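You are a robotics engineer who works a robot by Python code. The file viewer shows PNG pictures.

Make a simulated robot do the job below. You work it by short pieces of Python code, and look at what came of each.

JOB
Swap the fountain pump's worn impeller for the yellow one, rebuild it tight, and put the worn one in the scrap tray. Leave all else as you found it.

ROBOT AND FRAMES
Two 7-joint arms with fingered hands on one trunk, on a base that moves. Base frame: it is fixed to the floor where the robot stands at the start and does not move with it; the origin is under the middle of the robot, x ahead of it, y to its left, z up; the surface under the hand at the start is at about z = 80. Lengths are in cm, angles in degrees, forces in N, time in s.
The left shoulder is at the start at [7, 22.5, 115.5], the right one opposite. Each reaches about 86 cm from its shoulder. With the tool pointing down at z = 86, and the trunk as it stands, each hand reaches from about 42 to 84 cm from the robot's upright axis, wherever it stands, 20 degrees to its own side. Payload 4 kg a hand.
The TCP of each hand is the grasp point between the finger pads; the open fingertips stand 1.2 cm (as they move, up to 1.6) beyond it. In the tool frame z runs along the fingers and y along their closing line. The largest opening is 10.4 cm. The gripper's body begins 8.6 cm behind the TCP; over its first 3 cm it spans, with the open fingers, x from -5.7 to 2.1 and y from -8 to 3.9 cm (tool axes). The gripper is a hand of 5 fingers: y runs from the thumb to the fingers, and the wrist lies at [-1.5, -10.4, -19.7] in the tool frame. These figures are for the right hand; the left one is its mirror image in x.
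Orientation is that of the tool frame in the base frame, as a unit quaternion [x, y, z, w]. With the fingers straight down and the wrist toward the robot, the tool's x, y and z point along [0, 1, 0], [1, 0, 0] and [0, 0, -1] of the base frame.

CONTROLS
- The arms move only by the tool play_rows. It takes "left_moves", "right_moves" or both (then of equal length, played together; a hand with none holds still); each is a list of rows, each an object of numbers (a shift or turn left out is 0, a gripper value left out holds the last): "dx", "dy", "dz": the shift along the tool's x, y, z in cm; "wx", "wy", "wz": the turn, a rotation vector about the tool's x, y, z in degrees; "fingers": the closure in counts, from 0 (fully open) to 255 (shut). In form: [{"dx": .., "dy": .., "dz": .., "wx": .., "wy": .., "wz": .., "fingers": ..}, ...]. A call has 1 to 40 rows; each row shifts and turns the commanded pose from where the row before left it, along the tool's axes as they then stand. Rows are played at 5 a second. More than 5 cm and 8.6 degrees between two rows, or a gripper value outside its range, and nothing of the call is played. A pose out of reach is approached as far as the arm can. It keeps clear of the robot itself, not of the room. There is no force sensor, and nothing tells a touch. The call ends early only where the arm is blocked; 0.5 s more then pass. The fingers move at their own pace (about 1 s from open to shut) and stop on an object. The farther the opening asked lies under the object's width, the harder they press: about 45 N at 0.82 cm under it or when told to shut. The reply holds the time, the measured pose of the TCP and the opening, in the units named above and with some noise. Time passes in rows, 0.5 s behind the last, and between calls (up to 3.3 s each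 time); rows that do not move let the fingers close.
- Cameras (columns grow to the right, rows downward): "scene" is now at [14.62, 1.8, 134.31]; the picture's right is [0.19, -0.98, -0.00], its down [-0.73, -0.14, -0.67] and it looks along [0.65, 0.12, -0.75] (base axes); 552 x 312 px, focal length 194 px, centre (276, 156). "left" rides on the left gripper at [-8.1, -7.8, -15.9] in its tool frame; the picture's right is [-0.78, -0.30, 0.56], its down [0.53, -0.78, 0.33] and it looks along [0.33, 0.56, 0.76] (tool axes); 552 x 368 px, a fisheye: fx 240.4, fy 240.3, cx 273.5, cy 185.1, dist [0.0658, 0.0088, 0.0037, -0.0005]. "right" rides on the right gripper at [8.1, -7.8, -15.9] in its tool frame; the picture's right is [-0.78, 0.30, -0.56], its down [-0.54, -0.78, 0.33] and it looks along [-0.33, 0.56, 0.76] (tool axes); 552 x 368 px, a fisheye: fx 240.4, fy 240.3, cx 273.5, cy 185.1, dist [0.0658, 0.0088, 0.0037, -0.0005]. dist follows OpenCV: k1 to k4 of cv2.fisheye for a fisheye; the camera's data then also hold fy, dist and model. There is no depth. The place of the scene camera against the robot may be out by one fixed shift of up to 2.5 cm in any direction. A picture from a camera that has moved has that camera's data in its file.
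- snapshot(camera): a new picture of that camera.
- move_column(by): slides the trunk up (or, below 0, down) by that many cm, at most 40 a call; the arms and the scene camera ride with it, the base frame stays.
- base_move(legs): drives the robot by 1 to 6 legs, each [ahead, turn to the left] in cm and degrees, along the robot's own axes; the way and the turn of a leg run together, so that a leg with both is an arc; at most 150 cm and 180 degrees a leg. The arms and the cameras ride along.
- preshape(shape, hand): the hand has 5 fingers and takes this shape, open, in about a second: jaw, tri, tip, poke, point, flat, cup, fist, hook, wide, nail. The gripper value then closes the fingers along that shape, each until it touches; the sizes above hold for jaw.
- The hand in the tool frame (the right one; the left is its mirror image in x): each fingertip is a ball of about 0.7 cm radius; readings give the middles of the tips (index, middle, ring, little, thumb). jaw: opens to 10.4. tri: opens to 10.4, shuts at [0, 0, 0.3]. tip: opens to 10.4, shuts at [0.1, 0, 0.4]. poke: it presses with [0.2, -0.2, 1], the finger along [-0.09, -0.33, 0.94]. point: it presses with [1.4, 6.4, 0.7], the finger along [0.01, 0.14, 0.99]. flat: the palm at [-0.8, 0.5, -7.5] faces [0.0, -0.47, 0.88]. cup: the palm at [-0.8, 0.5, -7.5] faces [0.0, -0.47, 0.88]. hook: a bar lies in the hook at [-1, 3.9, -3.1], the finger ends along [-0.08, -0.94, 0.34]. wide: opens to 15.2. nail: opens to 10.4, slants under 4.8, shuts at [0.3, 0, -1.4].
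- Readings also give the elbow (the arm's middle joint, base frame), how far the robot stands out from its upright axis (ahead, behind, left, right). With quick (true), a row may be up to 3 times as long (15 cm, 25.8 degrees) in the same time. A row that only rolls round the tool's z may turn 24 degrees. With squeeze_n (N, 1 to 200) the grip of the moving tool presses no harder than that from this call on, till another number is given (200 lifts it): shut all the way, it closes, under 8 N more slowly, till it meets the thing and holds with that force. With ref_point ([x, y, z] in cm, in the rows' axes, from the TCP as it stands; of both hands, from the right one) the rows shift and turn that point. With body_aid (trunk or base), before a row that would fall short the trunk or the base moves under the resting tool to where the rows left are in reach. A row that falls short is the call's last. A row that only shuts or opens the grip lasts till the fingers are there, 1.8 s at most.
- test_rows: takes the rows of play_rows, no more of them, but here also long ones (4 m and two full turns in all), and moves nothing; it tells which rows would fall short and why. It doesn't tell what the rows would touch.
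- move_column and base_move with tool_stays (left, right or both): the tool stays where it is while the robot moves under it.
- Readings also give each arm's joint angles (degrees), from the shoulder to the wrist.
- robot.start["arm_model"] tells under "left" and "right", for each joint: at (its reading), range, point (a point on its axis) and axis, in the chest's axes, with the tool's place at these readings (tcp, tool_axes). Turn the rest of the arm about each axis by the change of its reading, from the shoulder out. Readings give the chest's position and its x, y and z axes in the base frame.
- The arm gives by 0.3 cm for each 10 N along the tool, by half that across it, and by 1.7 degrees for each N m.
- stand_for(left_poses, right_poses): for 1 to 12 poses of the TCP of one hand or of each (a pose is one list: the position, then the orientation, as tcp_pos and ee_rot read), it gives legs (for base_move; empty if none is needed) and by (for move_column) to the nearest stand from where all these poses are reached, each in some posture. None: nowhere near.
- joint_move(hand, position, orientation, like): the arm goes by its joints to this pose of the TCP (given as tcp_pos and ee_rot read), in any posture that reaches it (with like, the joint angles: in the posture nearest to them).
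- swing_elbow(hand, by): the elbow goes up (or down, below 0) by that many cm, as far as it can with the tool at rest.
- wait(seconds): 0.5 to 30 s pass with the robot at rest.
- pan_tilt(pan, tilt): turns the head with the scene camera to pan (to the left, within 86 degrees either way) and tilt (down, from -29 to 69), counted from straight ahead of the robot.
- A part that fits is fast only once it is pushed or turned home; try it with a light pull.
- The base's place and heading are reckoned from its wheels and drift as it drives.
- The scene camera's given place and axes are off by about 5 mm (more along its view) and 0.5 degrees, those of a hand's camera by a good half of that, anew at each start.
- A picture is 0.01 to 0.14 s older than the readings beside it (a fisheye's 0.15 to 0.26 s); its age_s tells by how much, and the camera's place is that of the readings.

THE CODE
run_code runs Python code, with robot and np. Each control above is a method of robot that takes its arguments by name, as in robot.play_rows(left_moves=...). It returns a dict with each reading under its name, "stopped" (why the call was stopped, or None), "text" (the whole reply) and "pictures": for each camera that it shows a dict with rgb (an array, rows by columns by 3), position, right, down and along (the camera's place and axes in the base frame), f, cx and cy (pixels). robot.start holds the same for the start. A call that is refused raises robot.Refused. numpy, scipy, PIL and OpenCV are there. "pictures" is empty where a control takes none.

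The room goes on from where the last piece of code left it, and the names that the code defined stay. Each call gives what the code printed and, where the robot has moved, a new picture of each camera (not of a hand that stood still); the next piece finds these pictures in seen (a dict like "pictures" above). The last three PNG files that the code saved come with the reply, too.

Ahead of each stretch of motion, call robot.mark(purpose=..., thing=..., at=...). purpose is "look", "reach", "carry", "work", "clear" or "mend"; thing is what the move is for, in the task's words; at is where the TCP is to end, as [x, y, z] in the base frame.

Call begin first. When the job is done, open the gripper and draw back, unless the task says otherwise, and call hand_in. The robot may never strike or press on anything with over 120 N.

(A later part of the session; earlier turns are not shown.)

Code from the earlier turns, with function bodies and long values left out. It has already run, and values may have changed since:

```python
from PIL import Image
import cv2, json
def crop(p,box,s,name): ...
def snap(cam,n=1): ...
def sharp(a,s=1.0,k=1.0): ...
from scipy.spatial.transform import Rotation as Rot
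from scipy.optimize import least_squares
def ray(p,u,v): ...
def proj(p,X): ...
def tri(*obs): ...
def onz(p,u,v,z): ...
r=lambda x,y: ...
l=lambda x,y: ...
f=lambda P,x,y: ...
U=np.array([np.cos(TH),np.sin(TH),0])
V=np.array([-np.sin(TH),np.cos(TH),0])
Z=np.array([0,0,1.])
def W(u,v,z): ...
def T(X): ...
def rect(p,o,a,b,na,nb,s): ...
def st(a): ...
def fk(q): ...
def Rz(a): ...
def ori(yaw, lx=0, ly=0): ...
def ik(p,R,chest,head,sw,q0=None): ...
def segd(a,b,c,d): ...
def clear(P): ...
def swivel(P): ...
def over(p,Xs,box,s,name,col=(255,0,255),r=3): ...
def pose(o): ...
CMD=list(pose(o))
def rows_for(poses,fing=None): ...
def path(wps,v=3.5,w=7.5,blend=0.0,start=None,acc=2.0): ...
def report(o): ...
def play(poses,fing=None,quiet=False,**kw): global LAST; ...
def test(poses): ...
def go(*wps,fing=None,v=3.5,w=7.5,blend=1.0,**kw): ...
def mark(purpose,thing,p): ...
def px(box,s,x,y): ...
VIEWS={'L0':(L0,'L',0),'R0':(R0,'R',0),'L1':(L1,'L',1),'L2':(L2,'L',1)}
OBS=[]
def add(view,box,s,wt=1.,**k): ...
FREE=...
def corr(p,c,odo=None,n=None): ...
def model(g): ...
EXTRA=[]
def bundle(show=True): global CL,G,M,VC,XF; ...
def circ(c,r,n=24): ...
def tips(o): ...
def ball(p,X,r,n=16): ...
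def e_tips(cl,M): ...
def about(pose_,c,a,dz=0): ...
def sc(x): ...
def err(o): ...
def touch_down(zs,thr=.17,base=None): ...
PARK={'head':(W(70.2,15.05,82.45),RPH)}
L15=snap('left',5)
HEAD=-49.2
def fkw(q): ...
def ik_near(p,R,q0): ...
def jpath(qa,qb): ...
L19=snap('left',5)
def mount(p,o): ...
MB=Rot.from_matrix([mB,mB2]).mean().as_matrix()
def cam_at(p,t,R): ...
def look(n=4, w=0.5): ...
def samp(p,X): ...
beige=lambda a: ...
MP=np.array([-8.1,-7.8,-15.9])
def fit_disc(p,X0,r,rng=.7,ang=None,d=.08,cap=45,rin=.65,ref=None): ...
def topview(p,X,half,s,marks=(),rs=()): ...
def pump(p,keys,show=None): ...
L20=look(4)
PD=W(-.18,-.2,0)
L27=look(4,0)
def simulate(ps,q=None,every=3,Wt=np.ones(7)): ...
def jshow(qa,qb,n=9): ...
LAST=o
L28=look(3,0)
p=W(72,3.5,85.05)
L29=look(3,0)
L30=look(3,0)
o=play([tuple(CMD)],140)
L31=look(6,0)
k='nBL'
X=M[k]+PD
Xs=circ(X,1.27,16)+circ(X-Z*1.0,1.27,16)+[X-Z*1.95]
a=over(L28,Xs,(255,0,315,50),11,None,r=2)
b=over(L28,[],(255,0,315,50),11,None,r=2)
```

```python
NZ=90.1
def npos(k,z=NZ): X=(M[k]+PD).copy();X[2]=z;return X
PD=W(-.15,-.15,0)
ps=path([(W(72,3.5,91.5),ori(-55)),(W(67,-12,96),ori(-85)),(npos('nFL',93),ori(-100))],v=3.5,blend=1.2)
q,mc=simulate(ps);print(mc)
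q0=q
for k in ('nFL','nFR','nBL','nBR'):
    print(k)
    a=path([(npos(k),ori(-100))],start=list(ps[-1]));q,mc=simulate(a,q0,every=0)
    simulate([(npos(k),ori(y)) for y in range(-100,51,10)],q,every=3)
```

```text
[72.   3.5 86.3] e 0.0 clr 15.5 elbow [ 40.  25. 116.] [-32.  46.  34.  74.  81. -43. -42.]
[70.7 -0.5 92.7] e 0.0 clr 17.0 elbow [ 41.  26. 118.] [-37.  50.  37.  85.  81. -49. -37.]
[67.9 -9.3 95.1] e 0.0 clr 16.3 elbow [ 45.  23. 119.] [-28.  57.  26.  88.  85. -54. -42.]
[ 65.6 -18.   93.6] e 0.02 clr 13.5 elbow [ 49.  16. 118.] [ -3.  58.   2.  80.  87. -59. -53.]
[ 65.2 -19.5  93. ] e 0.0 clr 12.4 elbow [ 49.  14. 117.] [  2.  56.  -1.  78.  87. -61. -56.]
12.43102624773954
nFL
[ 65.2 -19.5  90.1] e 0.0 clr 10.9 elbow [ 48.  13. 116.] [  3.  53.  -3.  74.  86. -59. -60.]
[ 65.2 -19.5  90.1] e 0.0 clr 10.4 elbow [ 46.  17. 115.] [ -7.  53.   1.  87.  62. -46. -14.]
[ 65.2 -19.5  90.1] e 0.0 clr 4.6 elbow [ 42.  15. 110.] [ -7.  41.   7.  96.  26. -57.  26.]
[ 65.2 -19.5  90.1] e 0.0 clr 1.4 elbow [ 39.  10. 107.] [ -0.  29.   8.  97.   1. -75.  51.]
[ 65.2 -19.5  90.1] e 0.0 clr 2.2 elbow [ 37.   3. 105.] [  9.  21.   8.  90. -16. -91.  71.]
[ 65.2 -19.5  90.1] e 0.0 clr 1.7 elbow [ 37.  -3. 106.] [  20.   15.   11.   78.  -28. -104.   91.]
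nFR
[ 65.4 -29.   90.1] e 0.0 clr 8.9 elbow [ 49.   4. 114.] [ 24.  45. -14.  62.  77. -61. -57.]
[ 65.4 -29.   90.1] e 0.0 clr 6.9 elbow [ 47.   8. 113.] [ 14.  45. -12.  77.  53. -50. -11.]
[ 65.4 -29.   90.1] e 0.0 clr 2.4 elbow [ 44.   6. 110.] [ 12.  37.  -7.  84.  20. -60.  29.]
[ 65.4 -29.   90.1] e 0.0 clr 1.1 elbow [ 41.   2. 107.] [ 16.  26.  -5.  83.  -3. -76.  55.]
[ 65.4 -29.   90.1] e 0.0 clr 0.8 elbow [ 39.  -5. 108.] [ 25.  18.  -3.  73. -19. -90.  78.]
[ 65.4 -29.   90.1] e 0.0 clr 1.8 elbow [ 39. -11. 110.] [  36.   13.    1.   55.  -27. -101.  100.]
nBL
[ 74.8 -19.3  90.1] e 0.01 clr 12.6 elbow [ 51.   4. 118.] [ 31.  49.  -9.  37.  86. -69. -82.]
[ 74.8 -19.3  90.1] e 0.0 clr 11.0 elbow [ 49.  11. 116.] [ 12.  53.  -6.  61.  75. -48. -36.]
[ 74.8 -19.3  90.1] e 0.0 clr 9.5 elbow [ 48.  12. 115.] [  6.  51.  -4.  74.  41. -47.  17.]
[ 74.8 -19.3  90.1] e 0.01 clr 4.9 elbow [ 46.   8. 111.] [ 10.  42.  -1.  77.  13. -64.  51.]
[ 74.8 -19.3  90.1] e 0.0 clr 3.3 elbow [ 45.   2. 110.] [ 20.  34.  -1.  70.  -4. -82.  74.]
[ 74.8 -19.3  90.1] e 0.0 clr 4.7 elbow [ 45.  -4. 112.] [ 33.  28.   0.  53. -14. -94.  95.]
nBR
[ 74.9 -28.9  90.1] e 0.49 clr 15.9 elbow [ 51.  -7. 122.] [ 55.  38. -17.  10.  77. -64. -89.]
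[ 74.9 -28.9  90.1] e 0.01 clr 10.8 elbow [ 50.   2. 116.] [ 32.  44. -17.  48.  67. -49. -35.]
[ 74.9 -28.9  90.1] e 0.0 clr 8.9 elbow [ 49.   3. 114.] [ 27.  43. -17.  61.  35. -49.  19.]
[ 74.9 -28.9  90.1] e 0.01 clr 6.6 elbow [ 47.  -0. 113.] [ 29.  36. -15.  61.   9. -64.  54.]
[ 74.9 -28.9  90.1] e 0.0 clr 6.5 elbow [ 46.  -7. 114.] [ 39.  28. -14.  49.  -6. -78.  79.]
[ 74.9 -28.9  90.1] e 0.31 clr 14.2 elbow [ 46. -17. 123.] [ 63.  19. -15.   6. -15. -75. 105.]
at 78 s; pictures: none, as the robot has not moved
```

```python
ch=np.array(LAST['chest position'])
for sw in (-10,5):
  for k in ('nFL','nFR','nBL','nBR'):
    q,e,P=ik(npos(k),ori(-90),ch,HEAD,sw,np.array([15,55,-20,70,90,-55,-55.]));print(k,'sw',sw,q.round(0),round(e,2))
    simulate([(npos(k),ori(y)) for y in range(-90,41,10)],q,every=4)
```

```text
nFL sw -10 [  1.  61. -13.  79.  90. -45. -45.] 0.0
[ 65.2 -19.5  90.1] e 0.0 clr 14.6 elbow [ 50.  15. 119.] [  1.  61. -13.  79.  90. -45. -46.]
[ 65.2 -19.5  90.1] e 0.0 clr 11.1 elbow [ 47.  17. 117.] [ -8.  56.  -6.  94.  39. -45.  27.]
[ 65.2 -19.5  90.1] e 0.0 clr 2.9 elbow [ 43.  12. 110.] [ -1.  40.  -2.  97.   7. -74.  62.]
[ 65.2 -19.5  90.1] e 0.0 clr 1.4 elbow [ 40.   4. 107.] [ 12.  27.  -2.  87. -10. -98.  87.]
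[ 65.2 -19.5  90.1] e 0.0 clr 1.4 elbow [ 40.   1. 107.] [  16.   25.   -1.   82.  -13. -103.   93.]
nFR sw -10 [ 30.  57. -42.  68.  90. -42. -40.] 0.0
[ 65.4 -29.   90.1] e 0.0 clr 14.6 elbow [ 52.   7. 120.] [ 30.  57. -42.  68.  90. -42. -40.]
[ 65.4 -29.   90.1] e 0.0 clr 13.3 elbow [ 51.   9. 118.] [ 23.  57. -39.  83.  38. -44.  39.]
[ 65.4 -29.   90.1] e 0.0 clr 8.5 elbow [ 49.   4. 114.] [ 24.  45. -33.  83.  14. -74.  77.]
[ 65.4 -29.   90.1] e 0.0 clr 5.5 elbow [ 46.  -4. 112.] [ 33.  32. -30.  68.   5. -97. 102.]
[ 65.4 -29.   90.1] e 0.0 clr 5.3 elbow [ 45.  -6. 112.] [  36.   29.  -28.   62.    3. -101.  108.]
nBL sw -10 [ 28.  59. -33.  47. 107. -52. -69.] 0.0
[ 74.8 -19.3  90.1] e 0.0 clr 15.4 elbow [ 52.   8. 120.] [ 28.  59. -33.  47. 107. -52. -69.]
[ 74.8 -19.3  90.1] e 0.02 clr 18.3 elbow [ 53.  12. 124.] [ 22.  69. -45.  71.  66. -28.  16.]
[ 74.8 -19.3  90.1] e 0.0 clr 14.9 elbow [ 52.  10. 120.] [ 21.  61. -37.  77.  28. -57.  74.]
[ 74.8 -19.3  90.1] e 0.0 clr 11.5 elbow [ 50.   3. 116.] [ 31.  48. -34.  65.  19. -84. 100.]
[ 74.8 -19.3  90.1] e 0.0 clr 11.0 elbow [ 50.   1. 116.] [ 34.  45. -33.  60.  18. -89. 105.]
nBR sw -10 [ 51.  47. -55.  27. 112. -51. -72.] 0.0
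[ 74.9 -28.9  90.1] e 0.0 clr 16.1 elbow [ 53.  -2. 121.] [ 51.  47. -55.  27. 112. -51. -72.]
[ 74.9 -28.9  90.1] e 0.0 clr 18.7 elbow [ 54.   3. 124.] [ 51.  59. -75.  58.  69. -28.  22.]
[ 74.9 -28.9  90.1] e 0.0 clr 17.1 elbow [ 53.   0. 122.] [ 51.  53. -71.  61.  36. -54.  80.]
[ 74.9 -28.9  90.1] e 0.0 clr 14.9 elbow [ 51.  -8. 121.] [ 56.  38. -68.  41.  34. -77. 105.]
[ 74.9 -28.9  90.1] e 0.0 clr 14.4 elbow [ 49. -11. 121.] [ 59.  32. -67.  30.  34. -79. 108.]
nFL sw 5 [  9.  70. -32.  79. 102. -35. -47.] 0.0
[ 65.2 -19.5  90.1] e 0.0 clr 18.1 elbow [ 52.  15. 123.] [  9.  70. -32.  79. 102. -35. -47.]
[ 65.2 -19.5  90.1] e 0.01 clr 15.9 elbow [ 51.  16. 123.] [  1.  70. -28.  94.  39. -35.  45.]
[ 65.2 -19.5  90.1] e 0.0 clr 10.0 elbow [ 48.  14. 116.] [  4.  55. -20.  97.  16. -71.  79.]
[ 65.2 -19.5  90.1] e 0.0 clr 4.8 elbow [ 46.   6. 111.] [ 15.  41. -19.  87.   7. -99. 102.]
[ 65.2 -19.5  90.1] e 0.0 clr 4.1 elbow [ 45.   4. 111.] [  18.   38.  -18.   82.    5. -104.  107.]
nFR sw 5 [ 43.  62. -66.  68. 103. -33. -41.] 0.0
[ 65.4 -29.   90.1] e 0.0 clr 18.1 elbow [ 54.   6. 123.] [ 42.  62. -66.  68. 103. -33. -41.]
[ 65.4 -29.   90.1] e 0.0 clr 17.2 elbow [ 54.   7. 123.] [ 40.  63. -66.  83.  40. -37.  52.]
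[ 65.4 -29.   90.1] e 0.0 clr 13.6 elbow [ 52.   4. 120.] [ 38.  54. -59.  83.  24. -69.  90.]
[ 65.4 -29.   90.1] e 0.0 clr 11.5 elbow [ 50.  -3. 117.] [ 43.  41. -54.  68.  24. -94. 114.]
[ 65.4 -29.   90.1] e 0.0 clr 10.9 elbow [ 49.  -5. 117.] [ 45.  37. -52.  62.  24. -98. 120.]
nBL sw 5 [ 37.  64. -54.  47. 123. -46. -72.] 0.0
[ 74.8 -19.3  90.1] e 0.0 clr 17.8 elbow [ 54.   8. 123.] [ 37.  64. -54.  47. 123. -46. -72.]
[ 74.8 -19.3  90.1] e 0.01 clr 21.1 elbow [ 55.  11. 127.] [ 42.  73. -75.  71.  71. -21.  23.]
[ 74.8 -19.3  90.1] e 0.0 clr 19.1 elbow [ 54.   9. 125.] [ 39.  67. -66.  77.  35. -51.  85.]
[ 74.8 -19.3  90.1] e 0.0 clr 16.4 elbow [ 53.   3. 121.] [ 44.  56. -62.  65.  35. -79. 110.]
[ 74.8 -19.3  90.1] e 0.0 clr 15.8 elbow [ 53.   1. 121.] [ 45.  52. -61.  60.  36. -84. 115.]
nBR sw 5 [ 56.  49. -73.  27. 128. -48. -74.] 0.0
[ 74.9 -28.9  90.1] e 0.0 clr 17.3 elbow [ 53.  -2. 123.] [ 56.  49. -73.  27. 128. -48. -74.]
[ 74.9 -28.9  90.1] e 0.0 clr 22.1 elbow [ 55.   1. 128.] [  70.   58. -111.   58.   81.  -17.   29.]
[ 74.9 -28.9  90.1] e 0.0 clr 20.8 elbow [ 55.  -2. 127.] [  69.   53. -105.   61.   48.  -47.   91.]
[ 74.9 -28.9  90.1] e 0.0 clr 18.3 elbow [ 52.  -9. 125.] [  67.   39. -100.   41.   57.  -70.  112.]
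[ 74.9 -28.9  90.1] e 0.0 clr 16.9 elbow [ 50. -12. 124.] [ 67.  33. -98.  30.  60. -73. 113.]
at 78 s; pictures: none, as the robot has not moved
```

```python
def safe(ps,lim=8.0):
    q,mc=simulate(ps,every=0)
    assert mc>lim and q[1]<85 and q[2]>-130,(mc,q.round(0))
    return ps
ps=safe(path([(W(72,3.5,91.5),ori(-55)),(W(67,-12,96),ori(-85)),(npos('nFL',93),ori(-110))],v=3.5,blend=1.0))
play(ps[:3],quiet=True);L32=look(2,0)
mark('reach','front left thumb nut',npos('nFL',93))
play(ps[3:],150)
o=robot.swing_elbow(hand='left',by=4);LAST=o;report(o)
L33=look(5,0);d=pump(L33,('nFL','nFR'),'b.png')
crop(L33,(180,100,440,360),4,'a.png');crop(L32,(180,100,440,360),2.5,'c.png')
```

```text
t 81.1 stop None tcp [ 65.17 -19.75  92.74] err [-0.06 -0.3  -0.26] rot [0.18 0.19 0.08] w 4.3 elbow [ 49.1  11.9 116.5] q [8.5, 54.9, -4.5, 71.6, 89.4, -67.8, -68.1] chest z 135.22
t 82.1 stop None tcp [ 65.22 -19.73  92.75] err [-0.01 -0.28 -0.25] rot [0.25 0.04 0.31] w 4.3 elbow [ 51.6  13.  121.1] q [12.3, 63.9, -21.2, 71.8, 102.9, -57.9, -69.2] chest z 135.21
{'nFL': array([-0.36, -0.04]), 'nFR': array([ 0.02, -1.01])} centre [ 70.07 -24.55]
at 82 s; pictures: scene, left, b.png, a.png, c.png
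```

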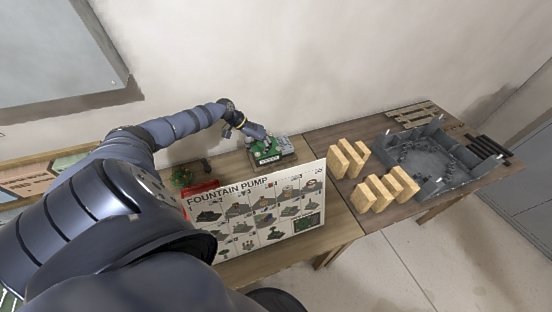

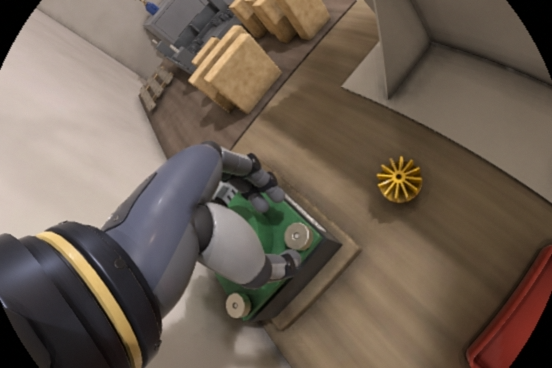

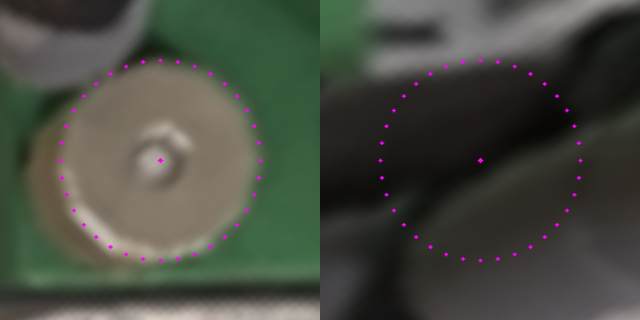

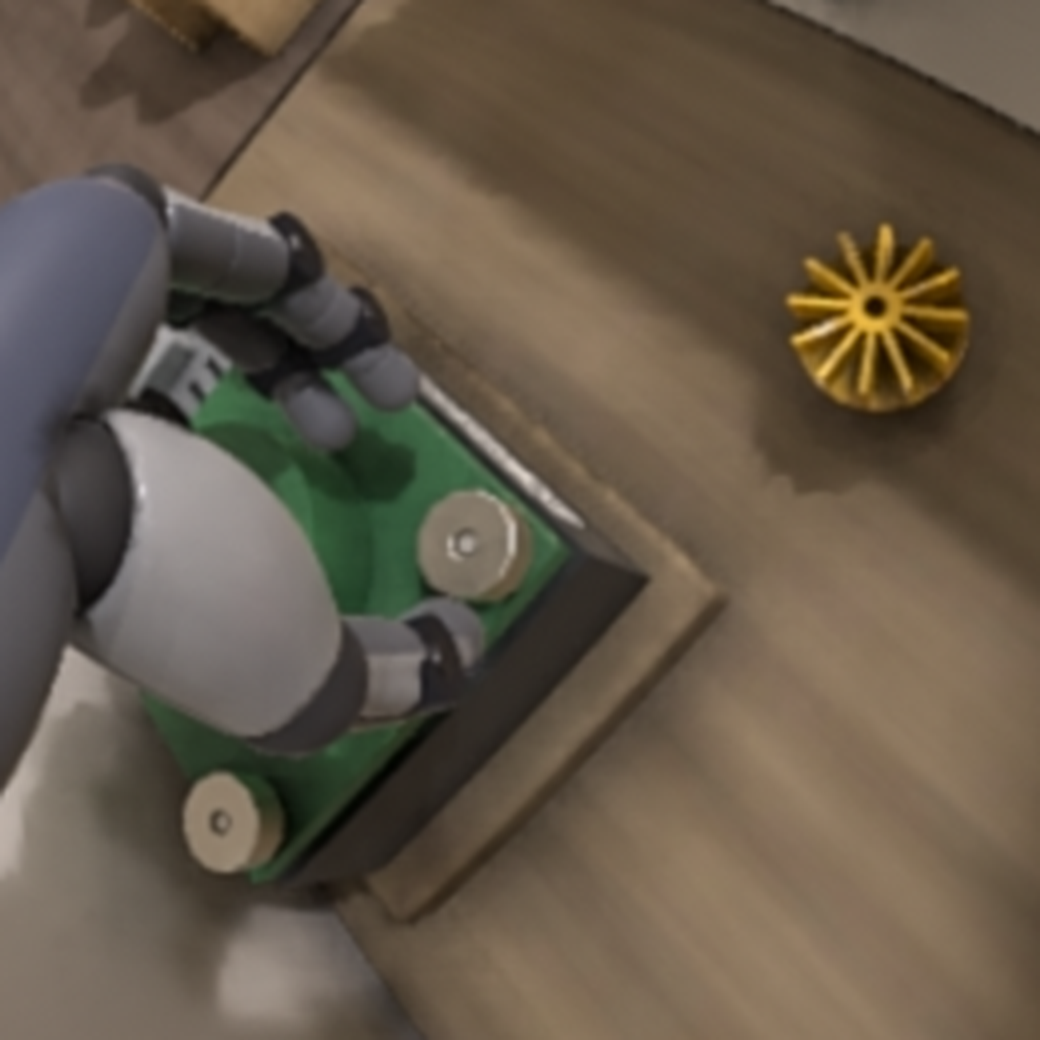

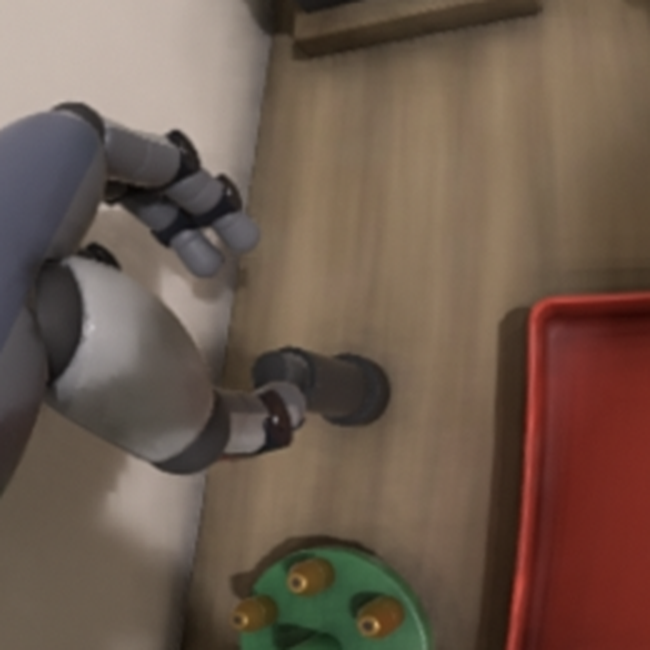

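```python
def raw(p):
    t,R=p['tcp'];q=dict(p);B=R@MB;q.update(position=t+R@MP,right=B[:,0],down=B[:,1],along=B[:,2]);return q
VIEWS.update(L15=(L15,'L',1),L19=(L19,'L',1),L20=(raw(L20),'L',1),L27=(raw(L27),'L',1),L28=(raw(L28),'L',1),L33=(raw(L33),'L',1))
add('L15',(240,160),7,1.3,nFL=(917,873),nFR=(882,307),nBR=(403,374))
add('L19',(220,160),7,1.3,nFL=(850,850),nFR=(835,338),nBR=(414,393))
add('L20',(220,150),6,1.3,nFL=(813,850),nFR=(785,260),nBL=(292,831))
add('L27',(220,150),6,1.3,nFL=(888,808),nFR=(854,302),nBL=(424,808))
add('L28',(255,0),11,1.3,nBL=(246,220));add('L28',(440,0),10,1.3,imp=(353,213))
add('L33',(180,100),4,1.3,nFL=(466,543),nBL=(220,821),imp=(875,306))
for v_,Lx in (('L15',corr(L15,CL)),('L19',corr(L19,CL)),('L20',L20),('L27',L27)):
    X,_=fit_disc(Lx,M['imp'],.3,rng=.4,d=.08,rin=.2,cap=200);OBS.append((v_,'imp',proj(Lx,X)[0],1.3))
src=open('/dev/null').read()
def bundle(show=True):
    global CL,G,M,VC
    vn=list(VIEWS);fn=list(FREE)
    x0=np.r_[CL,np.zeros(9),G,np.concatenate([M.get(k,FREE[k]) for k in fn]),np.zeros(6*len(vn))]
    by={v:[o for o in OBS if o[0]==v] for v in vn}
    def unpack(x):
        M=model(x[15:24])
        for i,k in enumerate(fn): M[k]=x[24+3*i:27+3*i]
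        N=x[24+3*len(fn):].reshape(-1,6)
        return M,N,{v:corr(VIEWS[v][0],x[:6] if VIEWS[v][1]=='L' else x[6:12],x[12:15] if VIEWS[v][2]==0 else None,N[i]) for i,v in enumerate(vn)}
    def res(x):
        M,N,C=unpack(x)
        r=[((proj(C[v],np.array([M[o[1]] for o in by[v]]))-np.array([o[2] for o in by[v]]))*np.array([o[3] for o in by[v]])[:,None]/.5).ravel() for v in vn]
        return np.concatenate(r+[f(x[:6],M) for f in EXTRA]+[x[:12]/.3,x[12:15]/[2,1,1],(N/[.13,.13,.13,.09,.09,.09]).ravel()])
    s=least_squares(res,x0,loss='soft_l1',max_nfev=25);M,N,VC=unpack(s.x);CL=s.x[:6];G=s.x[15:24]
    sd=np.sqrt(np.diag(np.linalg.pinv(s.jac.T@s.jac)))
    print('CL',CL,sd[:6]);print('G',G,sd[15:24])
    for k in fn: print(k,T(M[k]))
    print('big',[(v,n,(proj(VC[v],M[n])[0]-q).round(1).tolist()) for v,n,q,wt in OBS if np.abs(proj(VC[v],M[n])[0]-q).max()>.8])
    print({v:N[i].round(2).tolist() for i,v in enumerate(vn)})
TIPS20=tips(dict(left_tcp_pos=L20['tcp'][0],left_ee_rot=Rot.from_matrix(L20['tcp'][1]).as_quat(),left_fingertips=[[-0.83,2.7,0.44],[0.99,2.81,0.47],[0.01,-2.56,0.22]]))
tq20=np.array([px((220,150),6,*a) for a in ((349,276),(254,330),(424,634))])
EXTRA[:]=[e_tips,lambda cl,M:((proj(corr(raw(L20),cl),TIPS20)-tq20)/1.0).ravel()]
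bundle();print([f(CL,M) for f in EXTRA])
```

```text
CL [ 0.07  0.45  0.16 -0.2   0.13 -0.48] [0.12 0.15 0.15 0.07 0.08 0.13]
G [ 70.15 -23.96   0.91   4.81  90.19   3.4  103.35  -0.16 104.09] [0.07 0.06 0.22 0.02 0.13 0.02 0.12 0.29 0.12]
imp [ 54.52 -17.11  85.19]
tBR [ 80.87 -48.5   78.7 ]
cFL [ 64.05 -18.04  88.29]
cFR [ 64.16 -30.05  88.43]
bTR [ 41.48 -35.13 108.8 ]
foot [ 45.52 -35.11  80.59]
big [('R0', 'nFL', [-0.0, 0.8]), ('L0', 'imp', [-0.1, -1.0]), ('L3', 'tBR', [0.8, -0.2])]
{'L0': [0.02, 0.03, 0.01, -0.01, -0.02, -0.08], 'R0': [0.02, -0.04, -0.01, 0.01, 0.02, 0.01], 'L1': [-0.02, 0.04, 0.01, -0.02, -0.0, -0.02], 'L2': [0.0, 0.06, 0.03, -0.07, 0.03, -0.01], 'L3': [-0.08, 0.06, -0.06, 0.05, -0.06, -0.01], 'L7': [0.02, 0.07, -0.42, -0.04, -0.01, -0.02], 'L9': [-0.01, -0.04, 0.17, 0.02, -0.01, 0.02], 'L10': [-0.12, 0.11, 0.04, -0.11, -0.07, -0.04], 'L15': [-0.04, -0.09, 0.02, 0.06, -0.03, 0.03], 'L19': [0.05, -0.1, 0.25, 0.11, 0.09, 0.04], 'L20': [0.02, 0.02, 0.13, -0.01, 0.05, 0.08], 'L27': [-0.03, -0.01, -0.09, 0.02, -0.05, -0.07], 'L28': [0.03, 0.02, -0.07, -0.09, 0.02, -0.01], 'L33': [0.05, -0.1, -0.07, 0.08, 0.06, 0.07]}
[array([ 0.21, -1.14,  1.26, -1.85,  0.87, -1.87, -0.97, -3.62]), array([-0.2 ,  1.81, -0.2 ,  2.31, -1.69,  0.54])]
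at 82 s; pictures: none, as the robot has not moved
```

```python
PD=np.zeros(3);NZ=90.05;ZN=G[4]
def recam(p): q=cam_at(p,*p['tcp']);q['tcp']=p['tcp'];return q
X,_=fit_disc(recam(L33),M['nFL'],1.25);print(T(X),T(M['nFL']))
tgt=(X+M['nFL'])/2;tgt[2]=NZ
e_=pose(LAST)[0]-CMD[0]
pN=tgt-e_*np.array([.7,.7,.4]);RN=ori(-110)
mark('reach','front left thumb nut',tgt)
o=go((pN,RN),fing=160,v=1.2)
L34=look(3,0)
o=play([(pN,RN)],255,squeeze_n=15);print(o['left_fingertips'])
L35=look(4,0)
mark('work','front left thumb nut',tgt)
o=play(safe([about((pN,RN),pN,a) for a in (6,14,22,30)]));print(o['left_fingertips'])
L36=look(4,0)
Image.fromarray(np.hstack([over(x,[],(240,170,330,270),5,None) for x in (L34,L35,L36)])).save('a.png')
Image.fromarray(np.hstack([topview(x,M['nFL'],2.2,105,[M['nFL']]) for x in (L34,L35,L36)])).save('b.png')
```

```text
[ 65.13 -19.29  90.19] [ 65.26 -19.23  90.19]
t 83.3 stop None tcp [ 65.37 -18.94  90.13] err [ 0.17  0.12 -0.02] rot [0.18 0.19 0.31] w 3.95 elbow [ 50.8  12.9 119.5] q [11.6, 61.3, -21.0, 68.2, 102.8, -57.2, -73.0] chest z 135.21
t 85.2 stop None tcp [ 65.4  -18.95  90.1 ] err [ 0.2   0.11 -0.05] rot [0.14 0.08 0.31] w 1.84 elbow [ 50.8  12.9 119.5] q [11.6, 61.3, -21.0, 68.1, 102.8, -57.2, -73.1] chest z 135.21
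[[-0.95, 1.59, 0.44], [0.93, 1.62, 0.44], [2.45, -0.72, -6.0], [3.62, -0.74, -6.61], [0.0, -1.48, 0.21]]
t 86.5 stop None tcp [ 65.25 -19.01  90.14] err [ 0.04  0.06 -0.01] rot [ 0.11 -0.12  0.27] w 1.53 elbow [ 51.3  16.4 123.3] q [1.0, 69.6, -24.4, 83.8, 87.3, -31.0, -26.3] chest z 135.27
[[-0.87, 1.16, 0.24], [0.92, 1.21, 0.39], [2.65, -0.32, -6.51], [3.62, -0.47, -7.07], [0.03, -0.95, 0.09]]
at 86 s; pictures: scene, left, a.png, b.png
```

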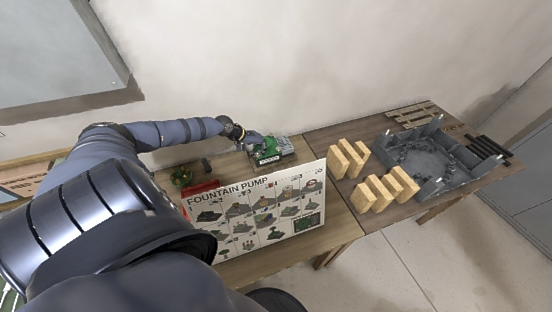

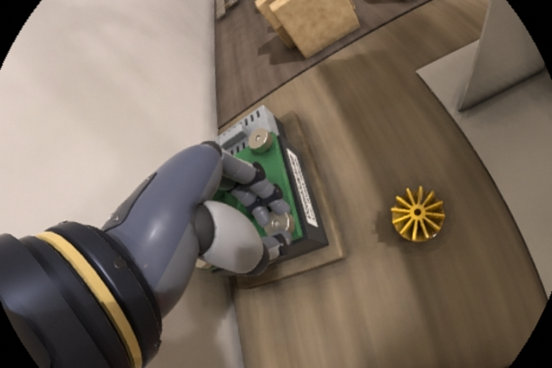

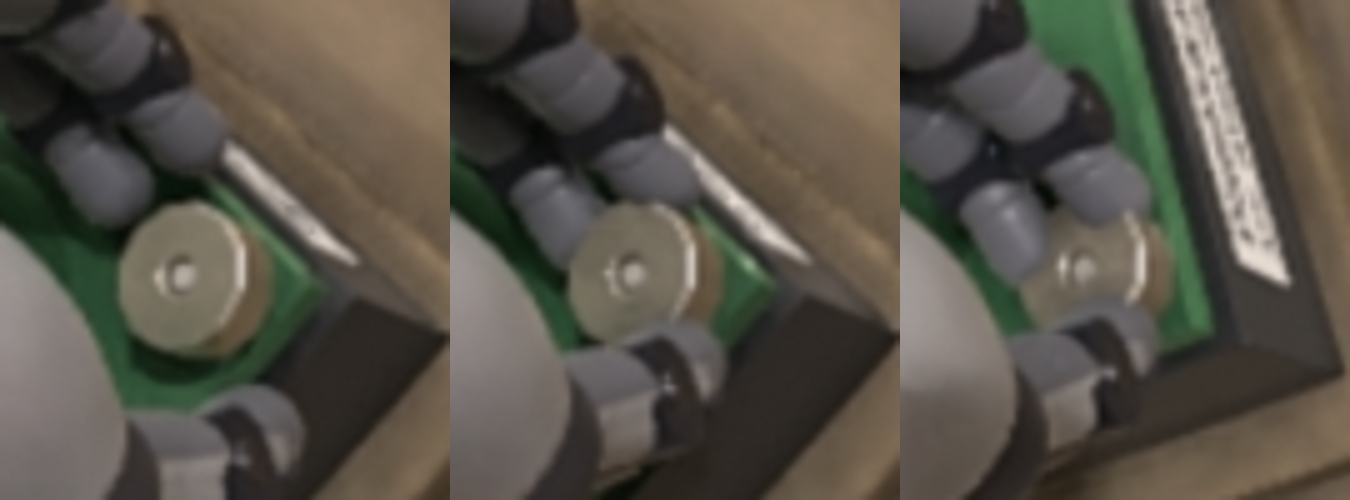

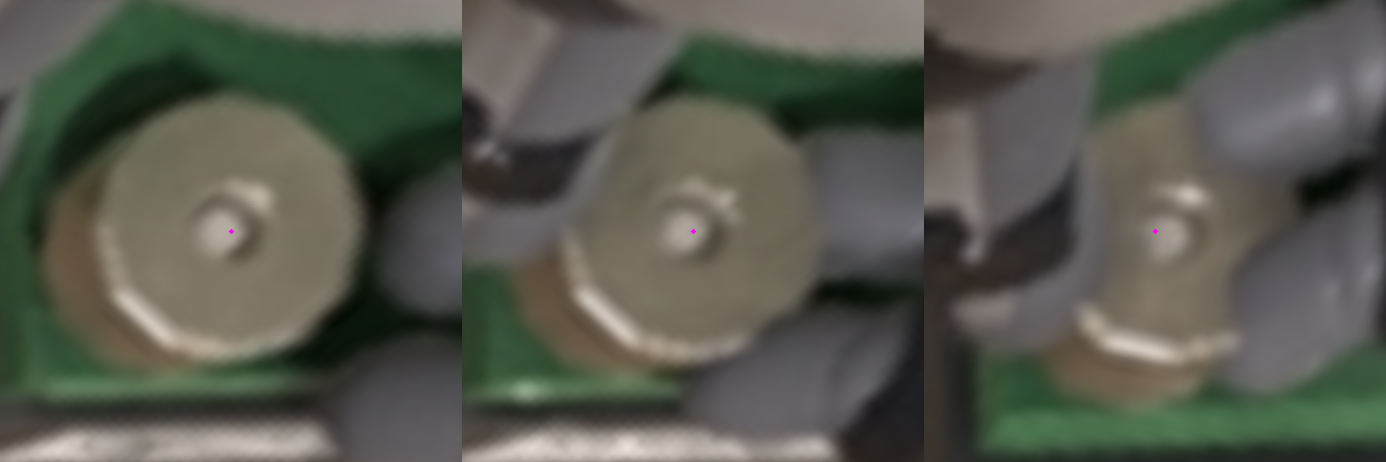

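```python
F35=np.array([[-0.95,1.59,0.44],[0.93,1.62,0.44],[0.0,-1.48,0.21]]);F36=np.array([[-0.87,1.16,0.24],[0.92,1.21,0.39],[0.03,-0.95,0.09]])
ims=[]
for Lx,F in ((L35,F35),(L36,F36)):
    t,R=Lx['tcp'];Xs=sum([ball(Lx,t+R@f_,.7,20) for f_ in F],[])+circ(M['nFL'],1.27,30)
    ims.append(over(Lx,Xs,(245,180,315,262),10,None,r=2))
Image.fromarray(np.hstack(ims)).save('a.png')
```

```text
at 86 s; pictures: a.png
```

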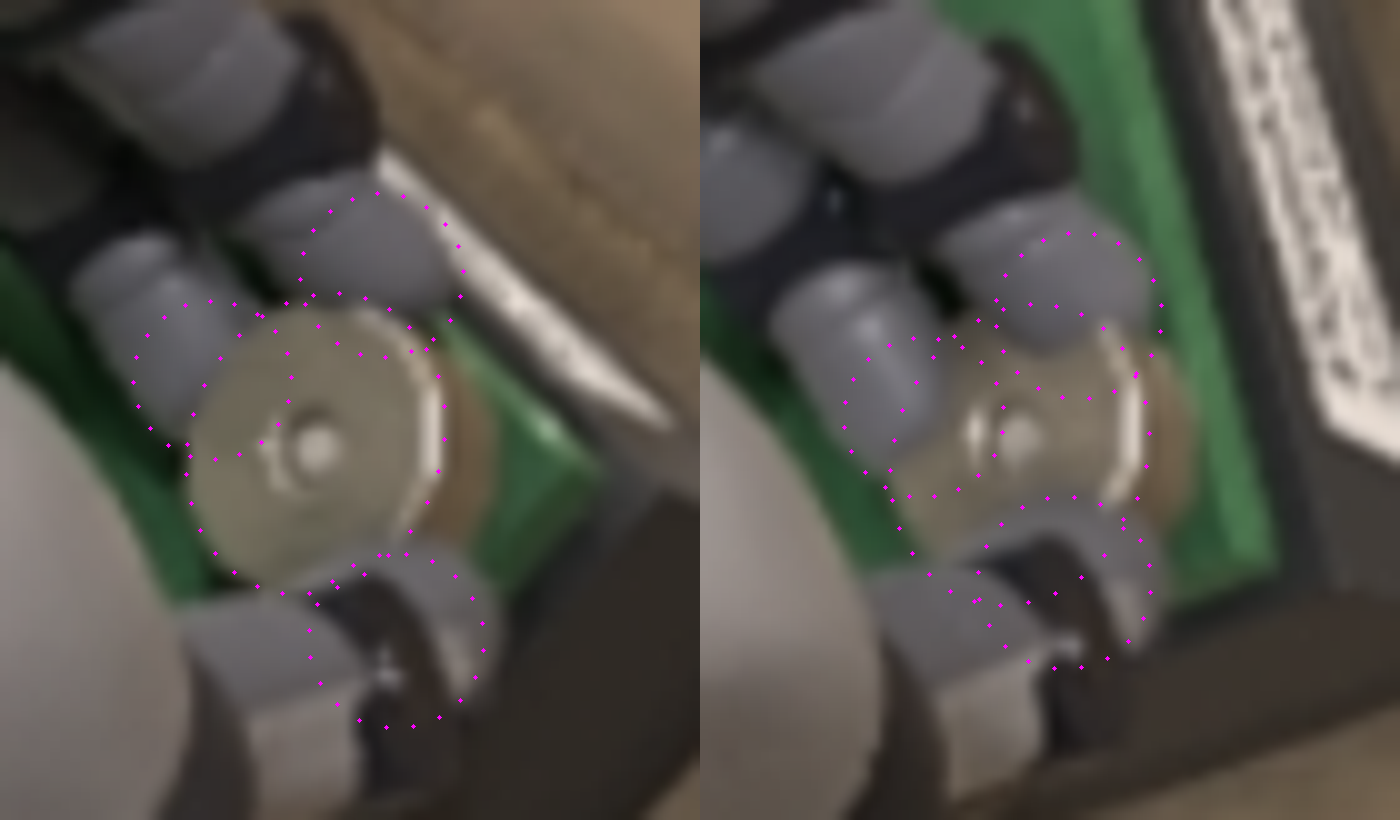

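```python
def grip_geo(o=None):
    F=np.array((o or LAST)['left_fingertips'])[[0,1,4]]
    A=2*(F[1:,:2]-F[0,:2]);b=(F[1:,:2]**2).sum(1)-(F[0,:2]**2).sum();cc=np.linalg.solve(A,b)
    d=(F[0,:2]+F[1,:2])/2-F[2,:2]
    print('  tips',F.tolist(),'centre',cc,'R',np.linalg.norm(F[0,:2]-cc).round(2),'windup',np.degrees(np.arctan2(-d[0],d[1])).round(0))
    return cc,np.linalg.norm(F[0,:2]-cc)
mark('mend','front left thumb nut',CMD[0]-Z*.4)
p,R=CMD
o=play([(p,R)],165)
p2=p+W(-.05,-.2,-.45)
o=play([(p2,R)],165);grip_geo()
L37=look(3,0)
o=play([(p2,R)],255,squeeze_n=8);grip_geo()
L38=look(3,0)
ims=[]
t,R_=L38['tcp'];Xs=sum([ball(L38,x,.7,20) for x in tips(LAST)[[0,1,4]]],[])+circ(M['nFL'],1.27,30)
Image.fromarray(np.hstack([over(L37,[],(245,180,315,262),10,None),over(L38,Xs,(245,180,315,262),10,None,r=2)])).save('a.png')
Image.fromarray(np.hstack([topview(x,M['nFL'],2.2,130,[M['nFL']]) for x in (L34,L37)])).save('b.png')
```

```text
t 87.8 stop None tcp [ 65.01 -18.94  90.26] err [-0.2   0.12  0.11] rot [-0.23 -0.11 -0.07] w 3.68 elbow [ 51.5  16.2 123.1] q [0.9, 69.5, -24.2, 83.8, 87.5, -30.9, -26.8] chest z 135.36
t 88.3 stop None tcp [ 65.18 -19.16  89.83] err [0.02 0.11 0.13] rot [-0.35 -0.22 -0.07] w 3.68 elbow [ 51.3  16.2 122.8] q [1.4, 68.8, -24.5, 83.2, 87.1, -30.9, -27.1] chest z 135.31
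  tips [[-0.93, 2.53, 0.38], [0.74, 2.45, 0.46], [0.02, -2.59, 0.35]] centre [-0.21  0.01] R 2.62 windup 1.0
t 89.6 stop None tcp [ 65.5  -19.23  90.02] err [0.34 0.03 0.32] rot [-0.25 -0.57 -0.07] w 1.06 elbow [ 51.2  16.1 122.8] q [1.8, 68.8, -24.4, 83.0, 86.9, -31.2, -27.1] chest z 135.42
  tips [[-1.01, 1.44, 0.45], [0.8, 1.01, 0.41], [0.05, -1.82, 0.42]] centre [-0.44 -0.18] R 1.71 windup 3.0
at 90 s; pictures: scene, left, a.png, b.png
```

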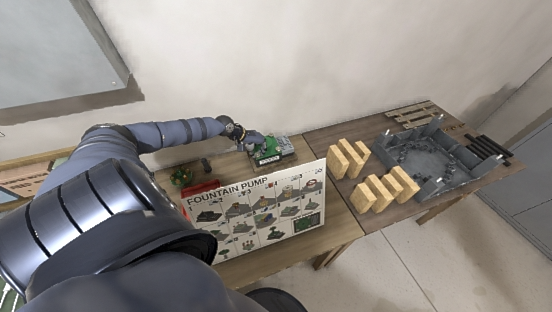

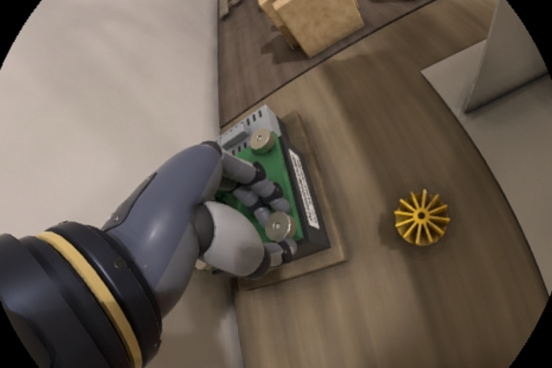

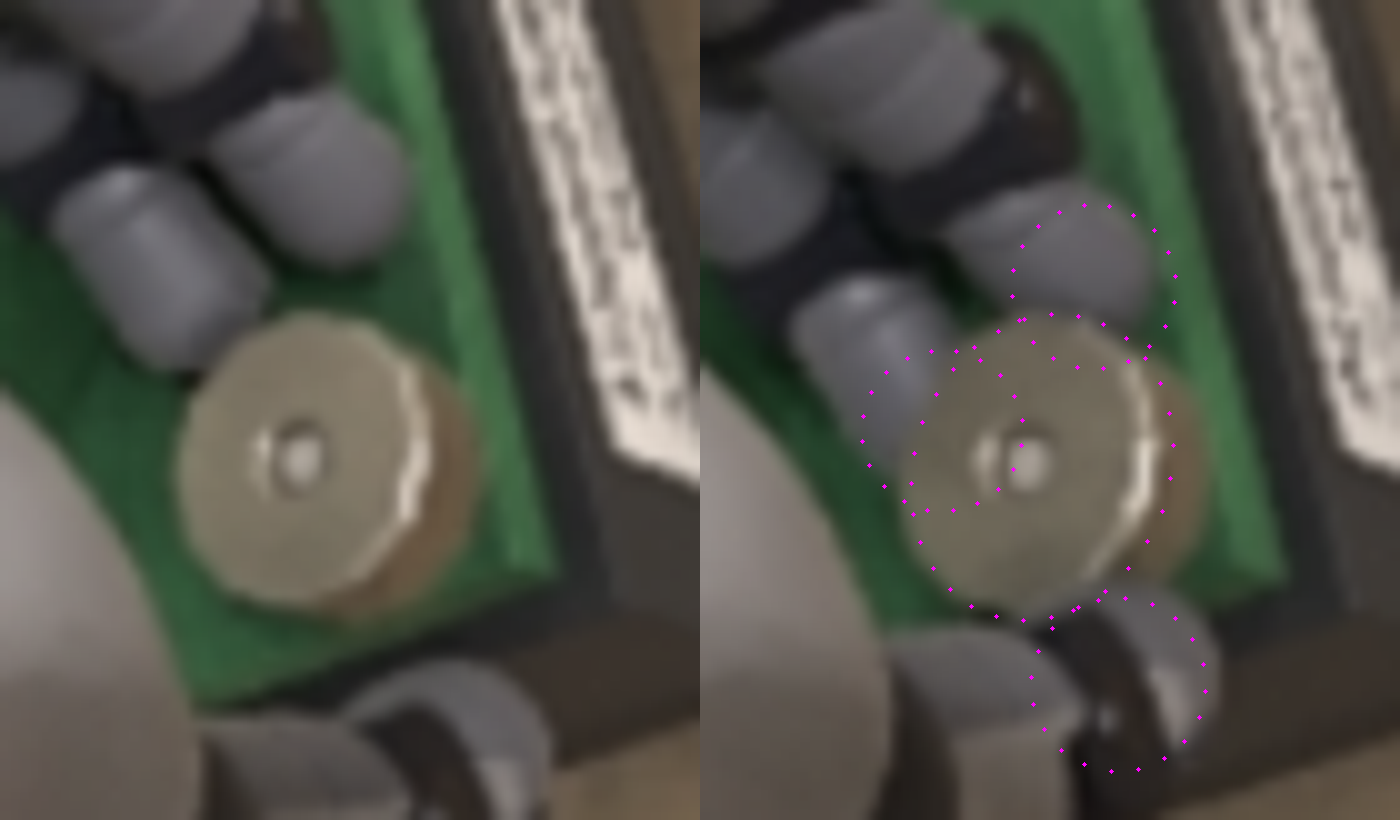

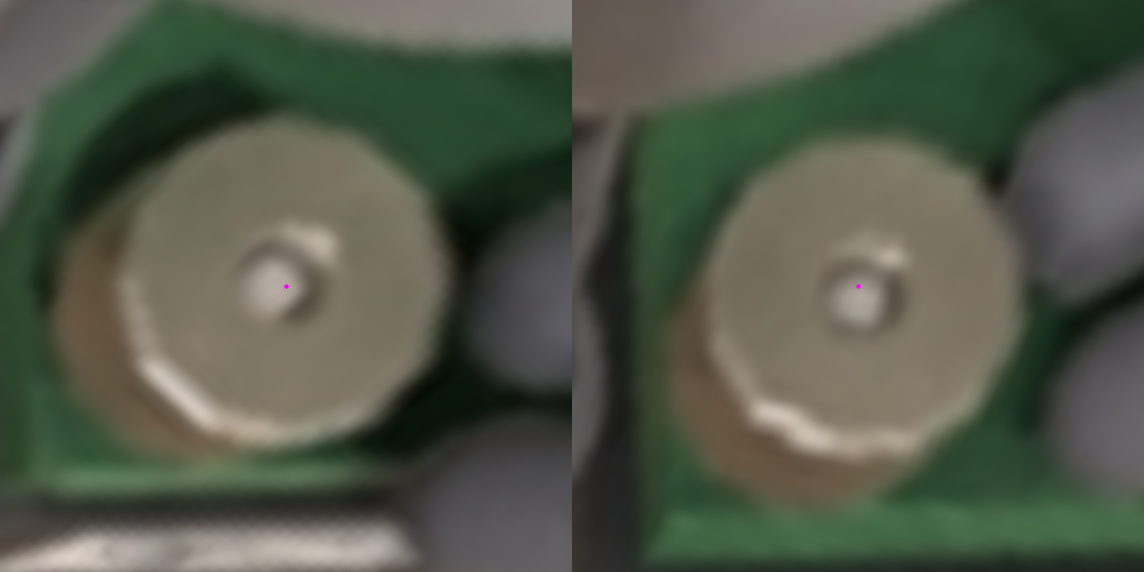

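```python
pN=W(65.22,-19.25,89.9);RN=ori(-80)
mark('work','front left thumb nut',pN)
o=play(safe([about((pN,RN),pN,a,z) for a,z in ((4,0),(12,.05),(20,.1),(28,.1),(36,.1),(45,.1))]));grip_geo()
L39=look(4,0)
t,R_=L39['tcp'];Xs=sum([ball(L39,x,.7,20) for x in tips(LAST)[[0,1,4]]],[])+circ(M['nFL'],1.27,30)
Image.fromarray(np.hstack([over(L38,[],(245,180,315,262),10,None),over(L39,Xs,(245,180,315,262),10,None,r=2)])).save('a.png')
```

```text
t 91.3 stop None tcp [ 65.4  -19.28  90.13] err [ 0.18 -0.03  0.13] rot [-0.09 -0.4  -0.01] w 0.87 elbow [ 48.   16.4 117.8] q [-5.0, 59.0, -13.2, 96.3, 26.0, -51.3, 54.0] chest z 135.3
  tips [[-0.89, 0.86, 0.33], [0.94, 0.82, 0.37], [0.15, -1.44, 0.29]] centre [ 0.   -0.12] R 1.33 windup 3.0
at 91 s; pictures: scene, left, a.png
```

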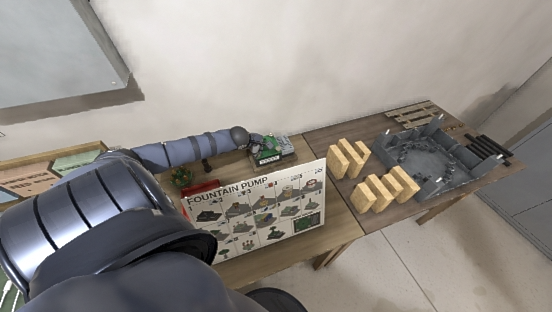

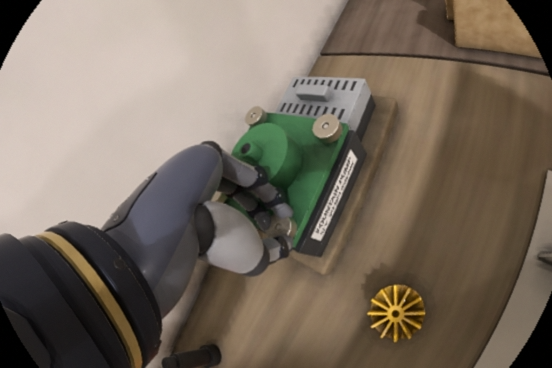

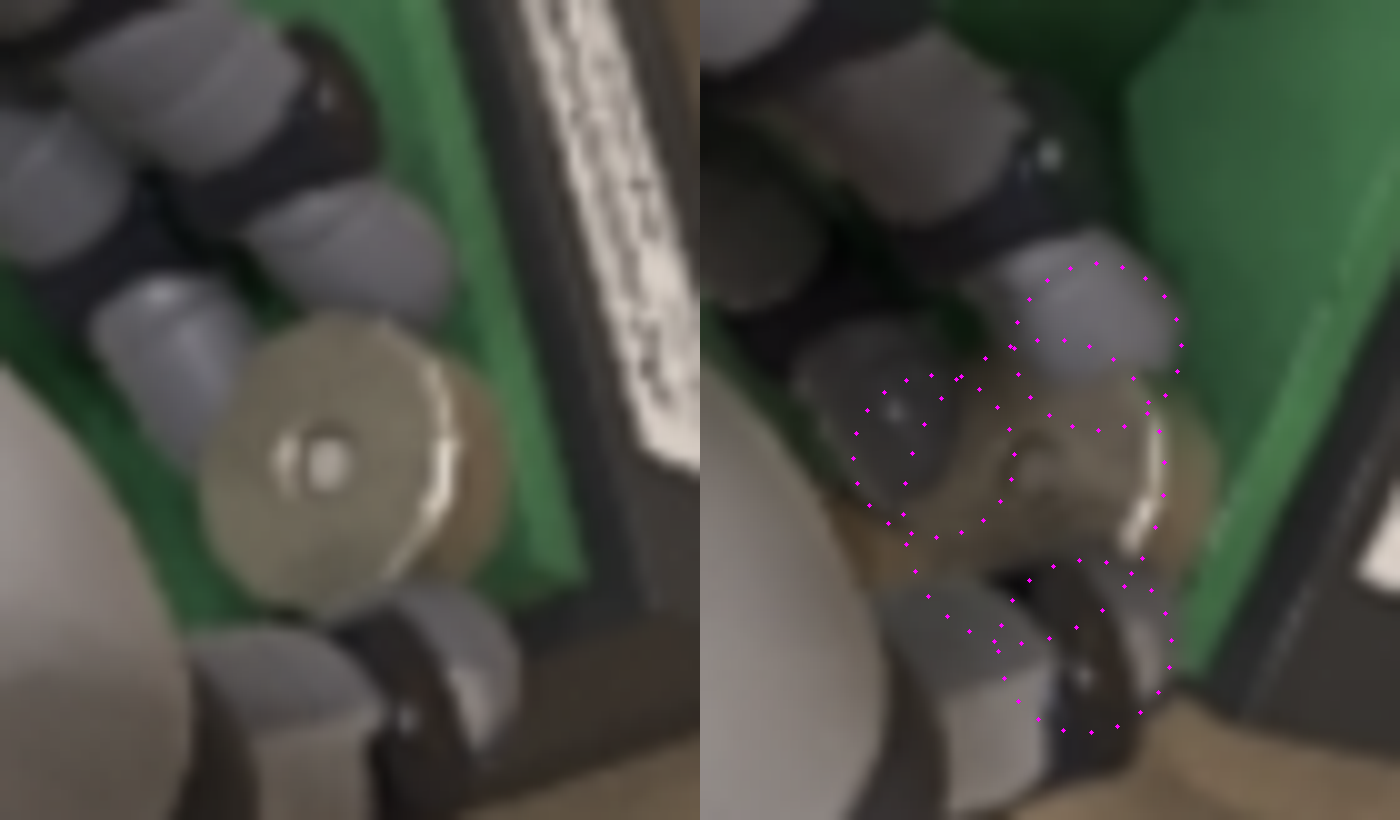

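```python
mark('work','front left thumb nut',CMD[0])
o=play([tuple(CMD)],172);grip_geo()
L40=look(10,0)
def facets(p,X0,n=12):
    X,_=fit_disc(p,X0,1.25);th=np.radians(np.arange(0,360,2.));D=np.cos(th)[:,None]*U+np.sin(th)[:,None]*V
    rr=np.arange(1.0,1.5,.01);A=samp(p,X+D[:,None]*rr[None,:,None]);g=np.linalg.norm(np.gradient(cv2.GaussianBlur(A,(9,1),2),axis=1),axis=-1)
    w=np.maximum(g-.6*g.max(1,keepdims=True),0);r=(w*rr).sum(1)/w.sum(1)
    from scipy.ndimage import uniform_filter1d
    d=np.clip(r-uniform_filter1d(r,15,mode='wrap'),-.03,.03);z=(d*np.exp(1j*n*th)).mean()*2
    return T(X),round(np.degrees(np.angle(z))/n,1),round(abs(z),3)
for nm in ('L33','L34','L37','L40'): print(nm,facets(recam(globals()[nm]),M['nFL']))
print('FR',facets(L40,M['nFR']),facets(recam(L27),M['nFR']),'FL early',facets(recam(L27),M['nFL']),facets(recam(L20),M['nFL']))
Image.fromarray(np.hstack([topview(x,M['nFL'],2.0,110,[M['nFL']]) for x in (L34,L37,L40)])).save('a.png')
crop(L40,(220,90,380,280),5,'b.png')
```

```text
t 93.0 stop None tcp [ 64.99 -18.99  90.2 ] err [-0.23  0.26  0.2 ] rot [-0.41 -0.52  0.15] w 3.1 elbow [ 48.1  16.9 117.9] q [-5.8, 58.9, -12.7, 96.8, 25.4, -51.0, 54.7] chest z 135.28
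  tips [[-0.82, 2.04, 0.41], [0.91, 2.0, 0.37], [0.05, -2.47, 0.29]] centre [-0.   -0.14] R 2.33 windup 0.0
L33 (array([ 65.13, -19.29,  90.19]), np.float64(0.5), np.float64(0.015))
L34 (array([ 65.32, -19.21,  90.19]), np.float64(0.8), np.float64(0.016))
L37 (array([ 65.22, -19.27,  90.19]), np.float64(-13.4), np.float64(0.01))
L40 (array([ 65.18, -19.21,  90.19]), np.float64(11.7), np.float64(0.008))
FR (array([ 65.38, -28.81,  90.19]), np.float64(-2.0), np.float64(0.009)) (array([ 65.53, -28.8 ,  90.19]), np.float64(5.2), np.float64(0.009)) FL early (array([ 65.27, -19.14,  90.19]), np.float64(2.7), np.float64(0.009)) (array([ 65.22, -19.32,  90.19]), np.float64(0.8), np.float64(0.012))
at 93 s; pictures: scene, left, a.png, b.png
```

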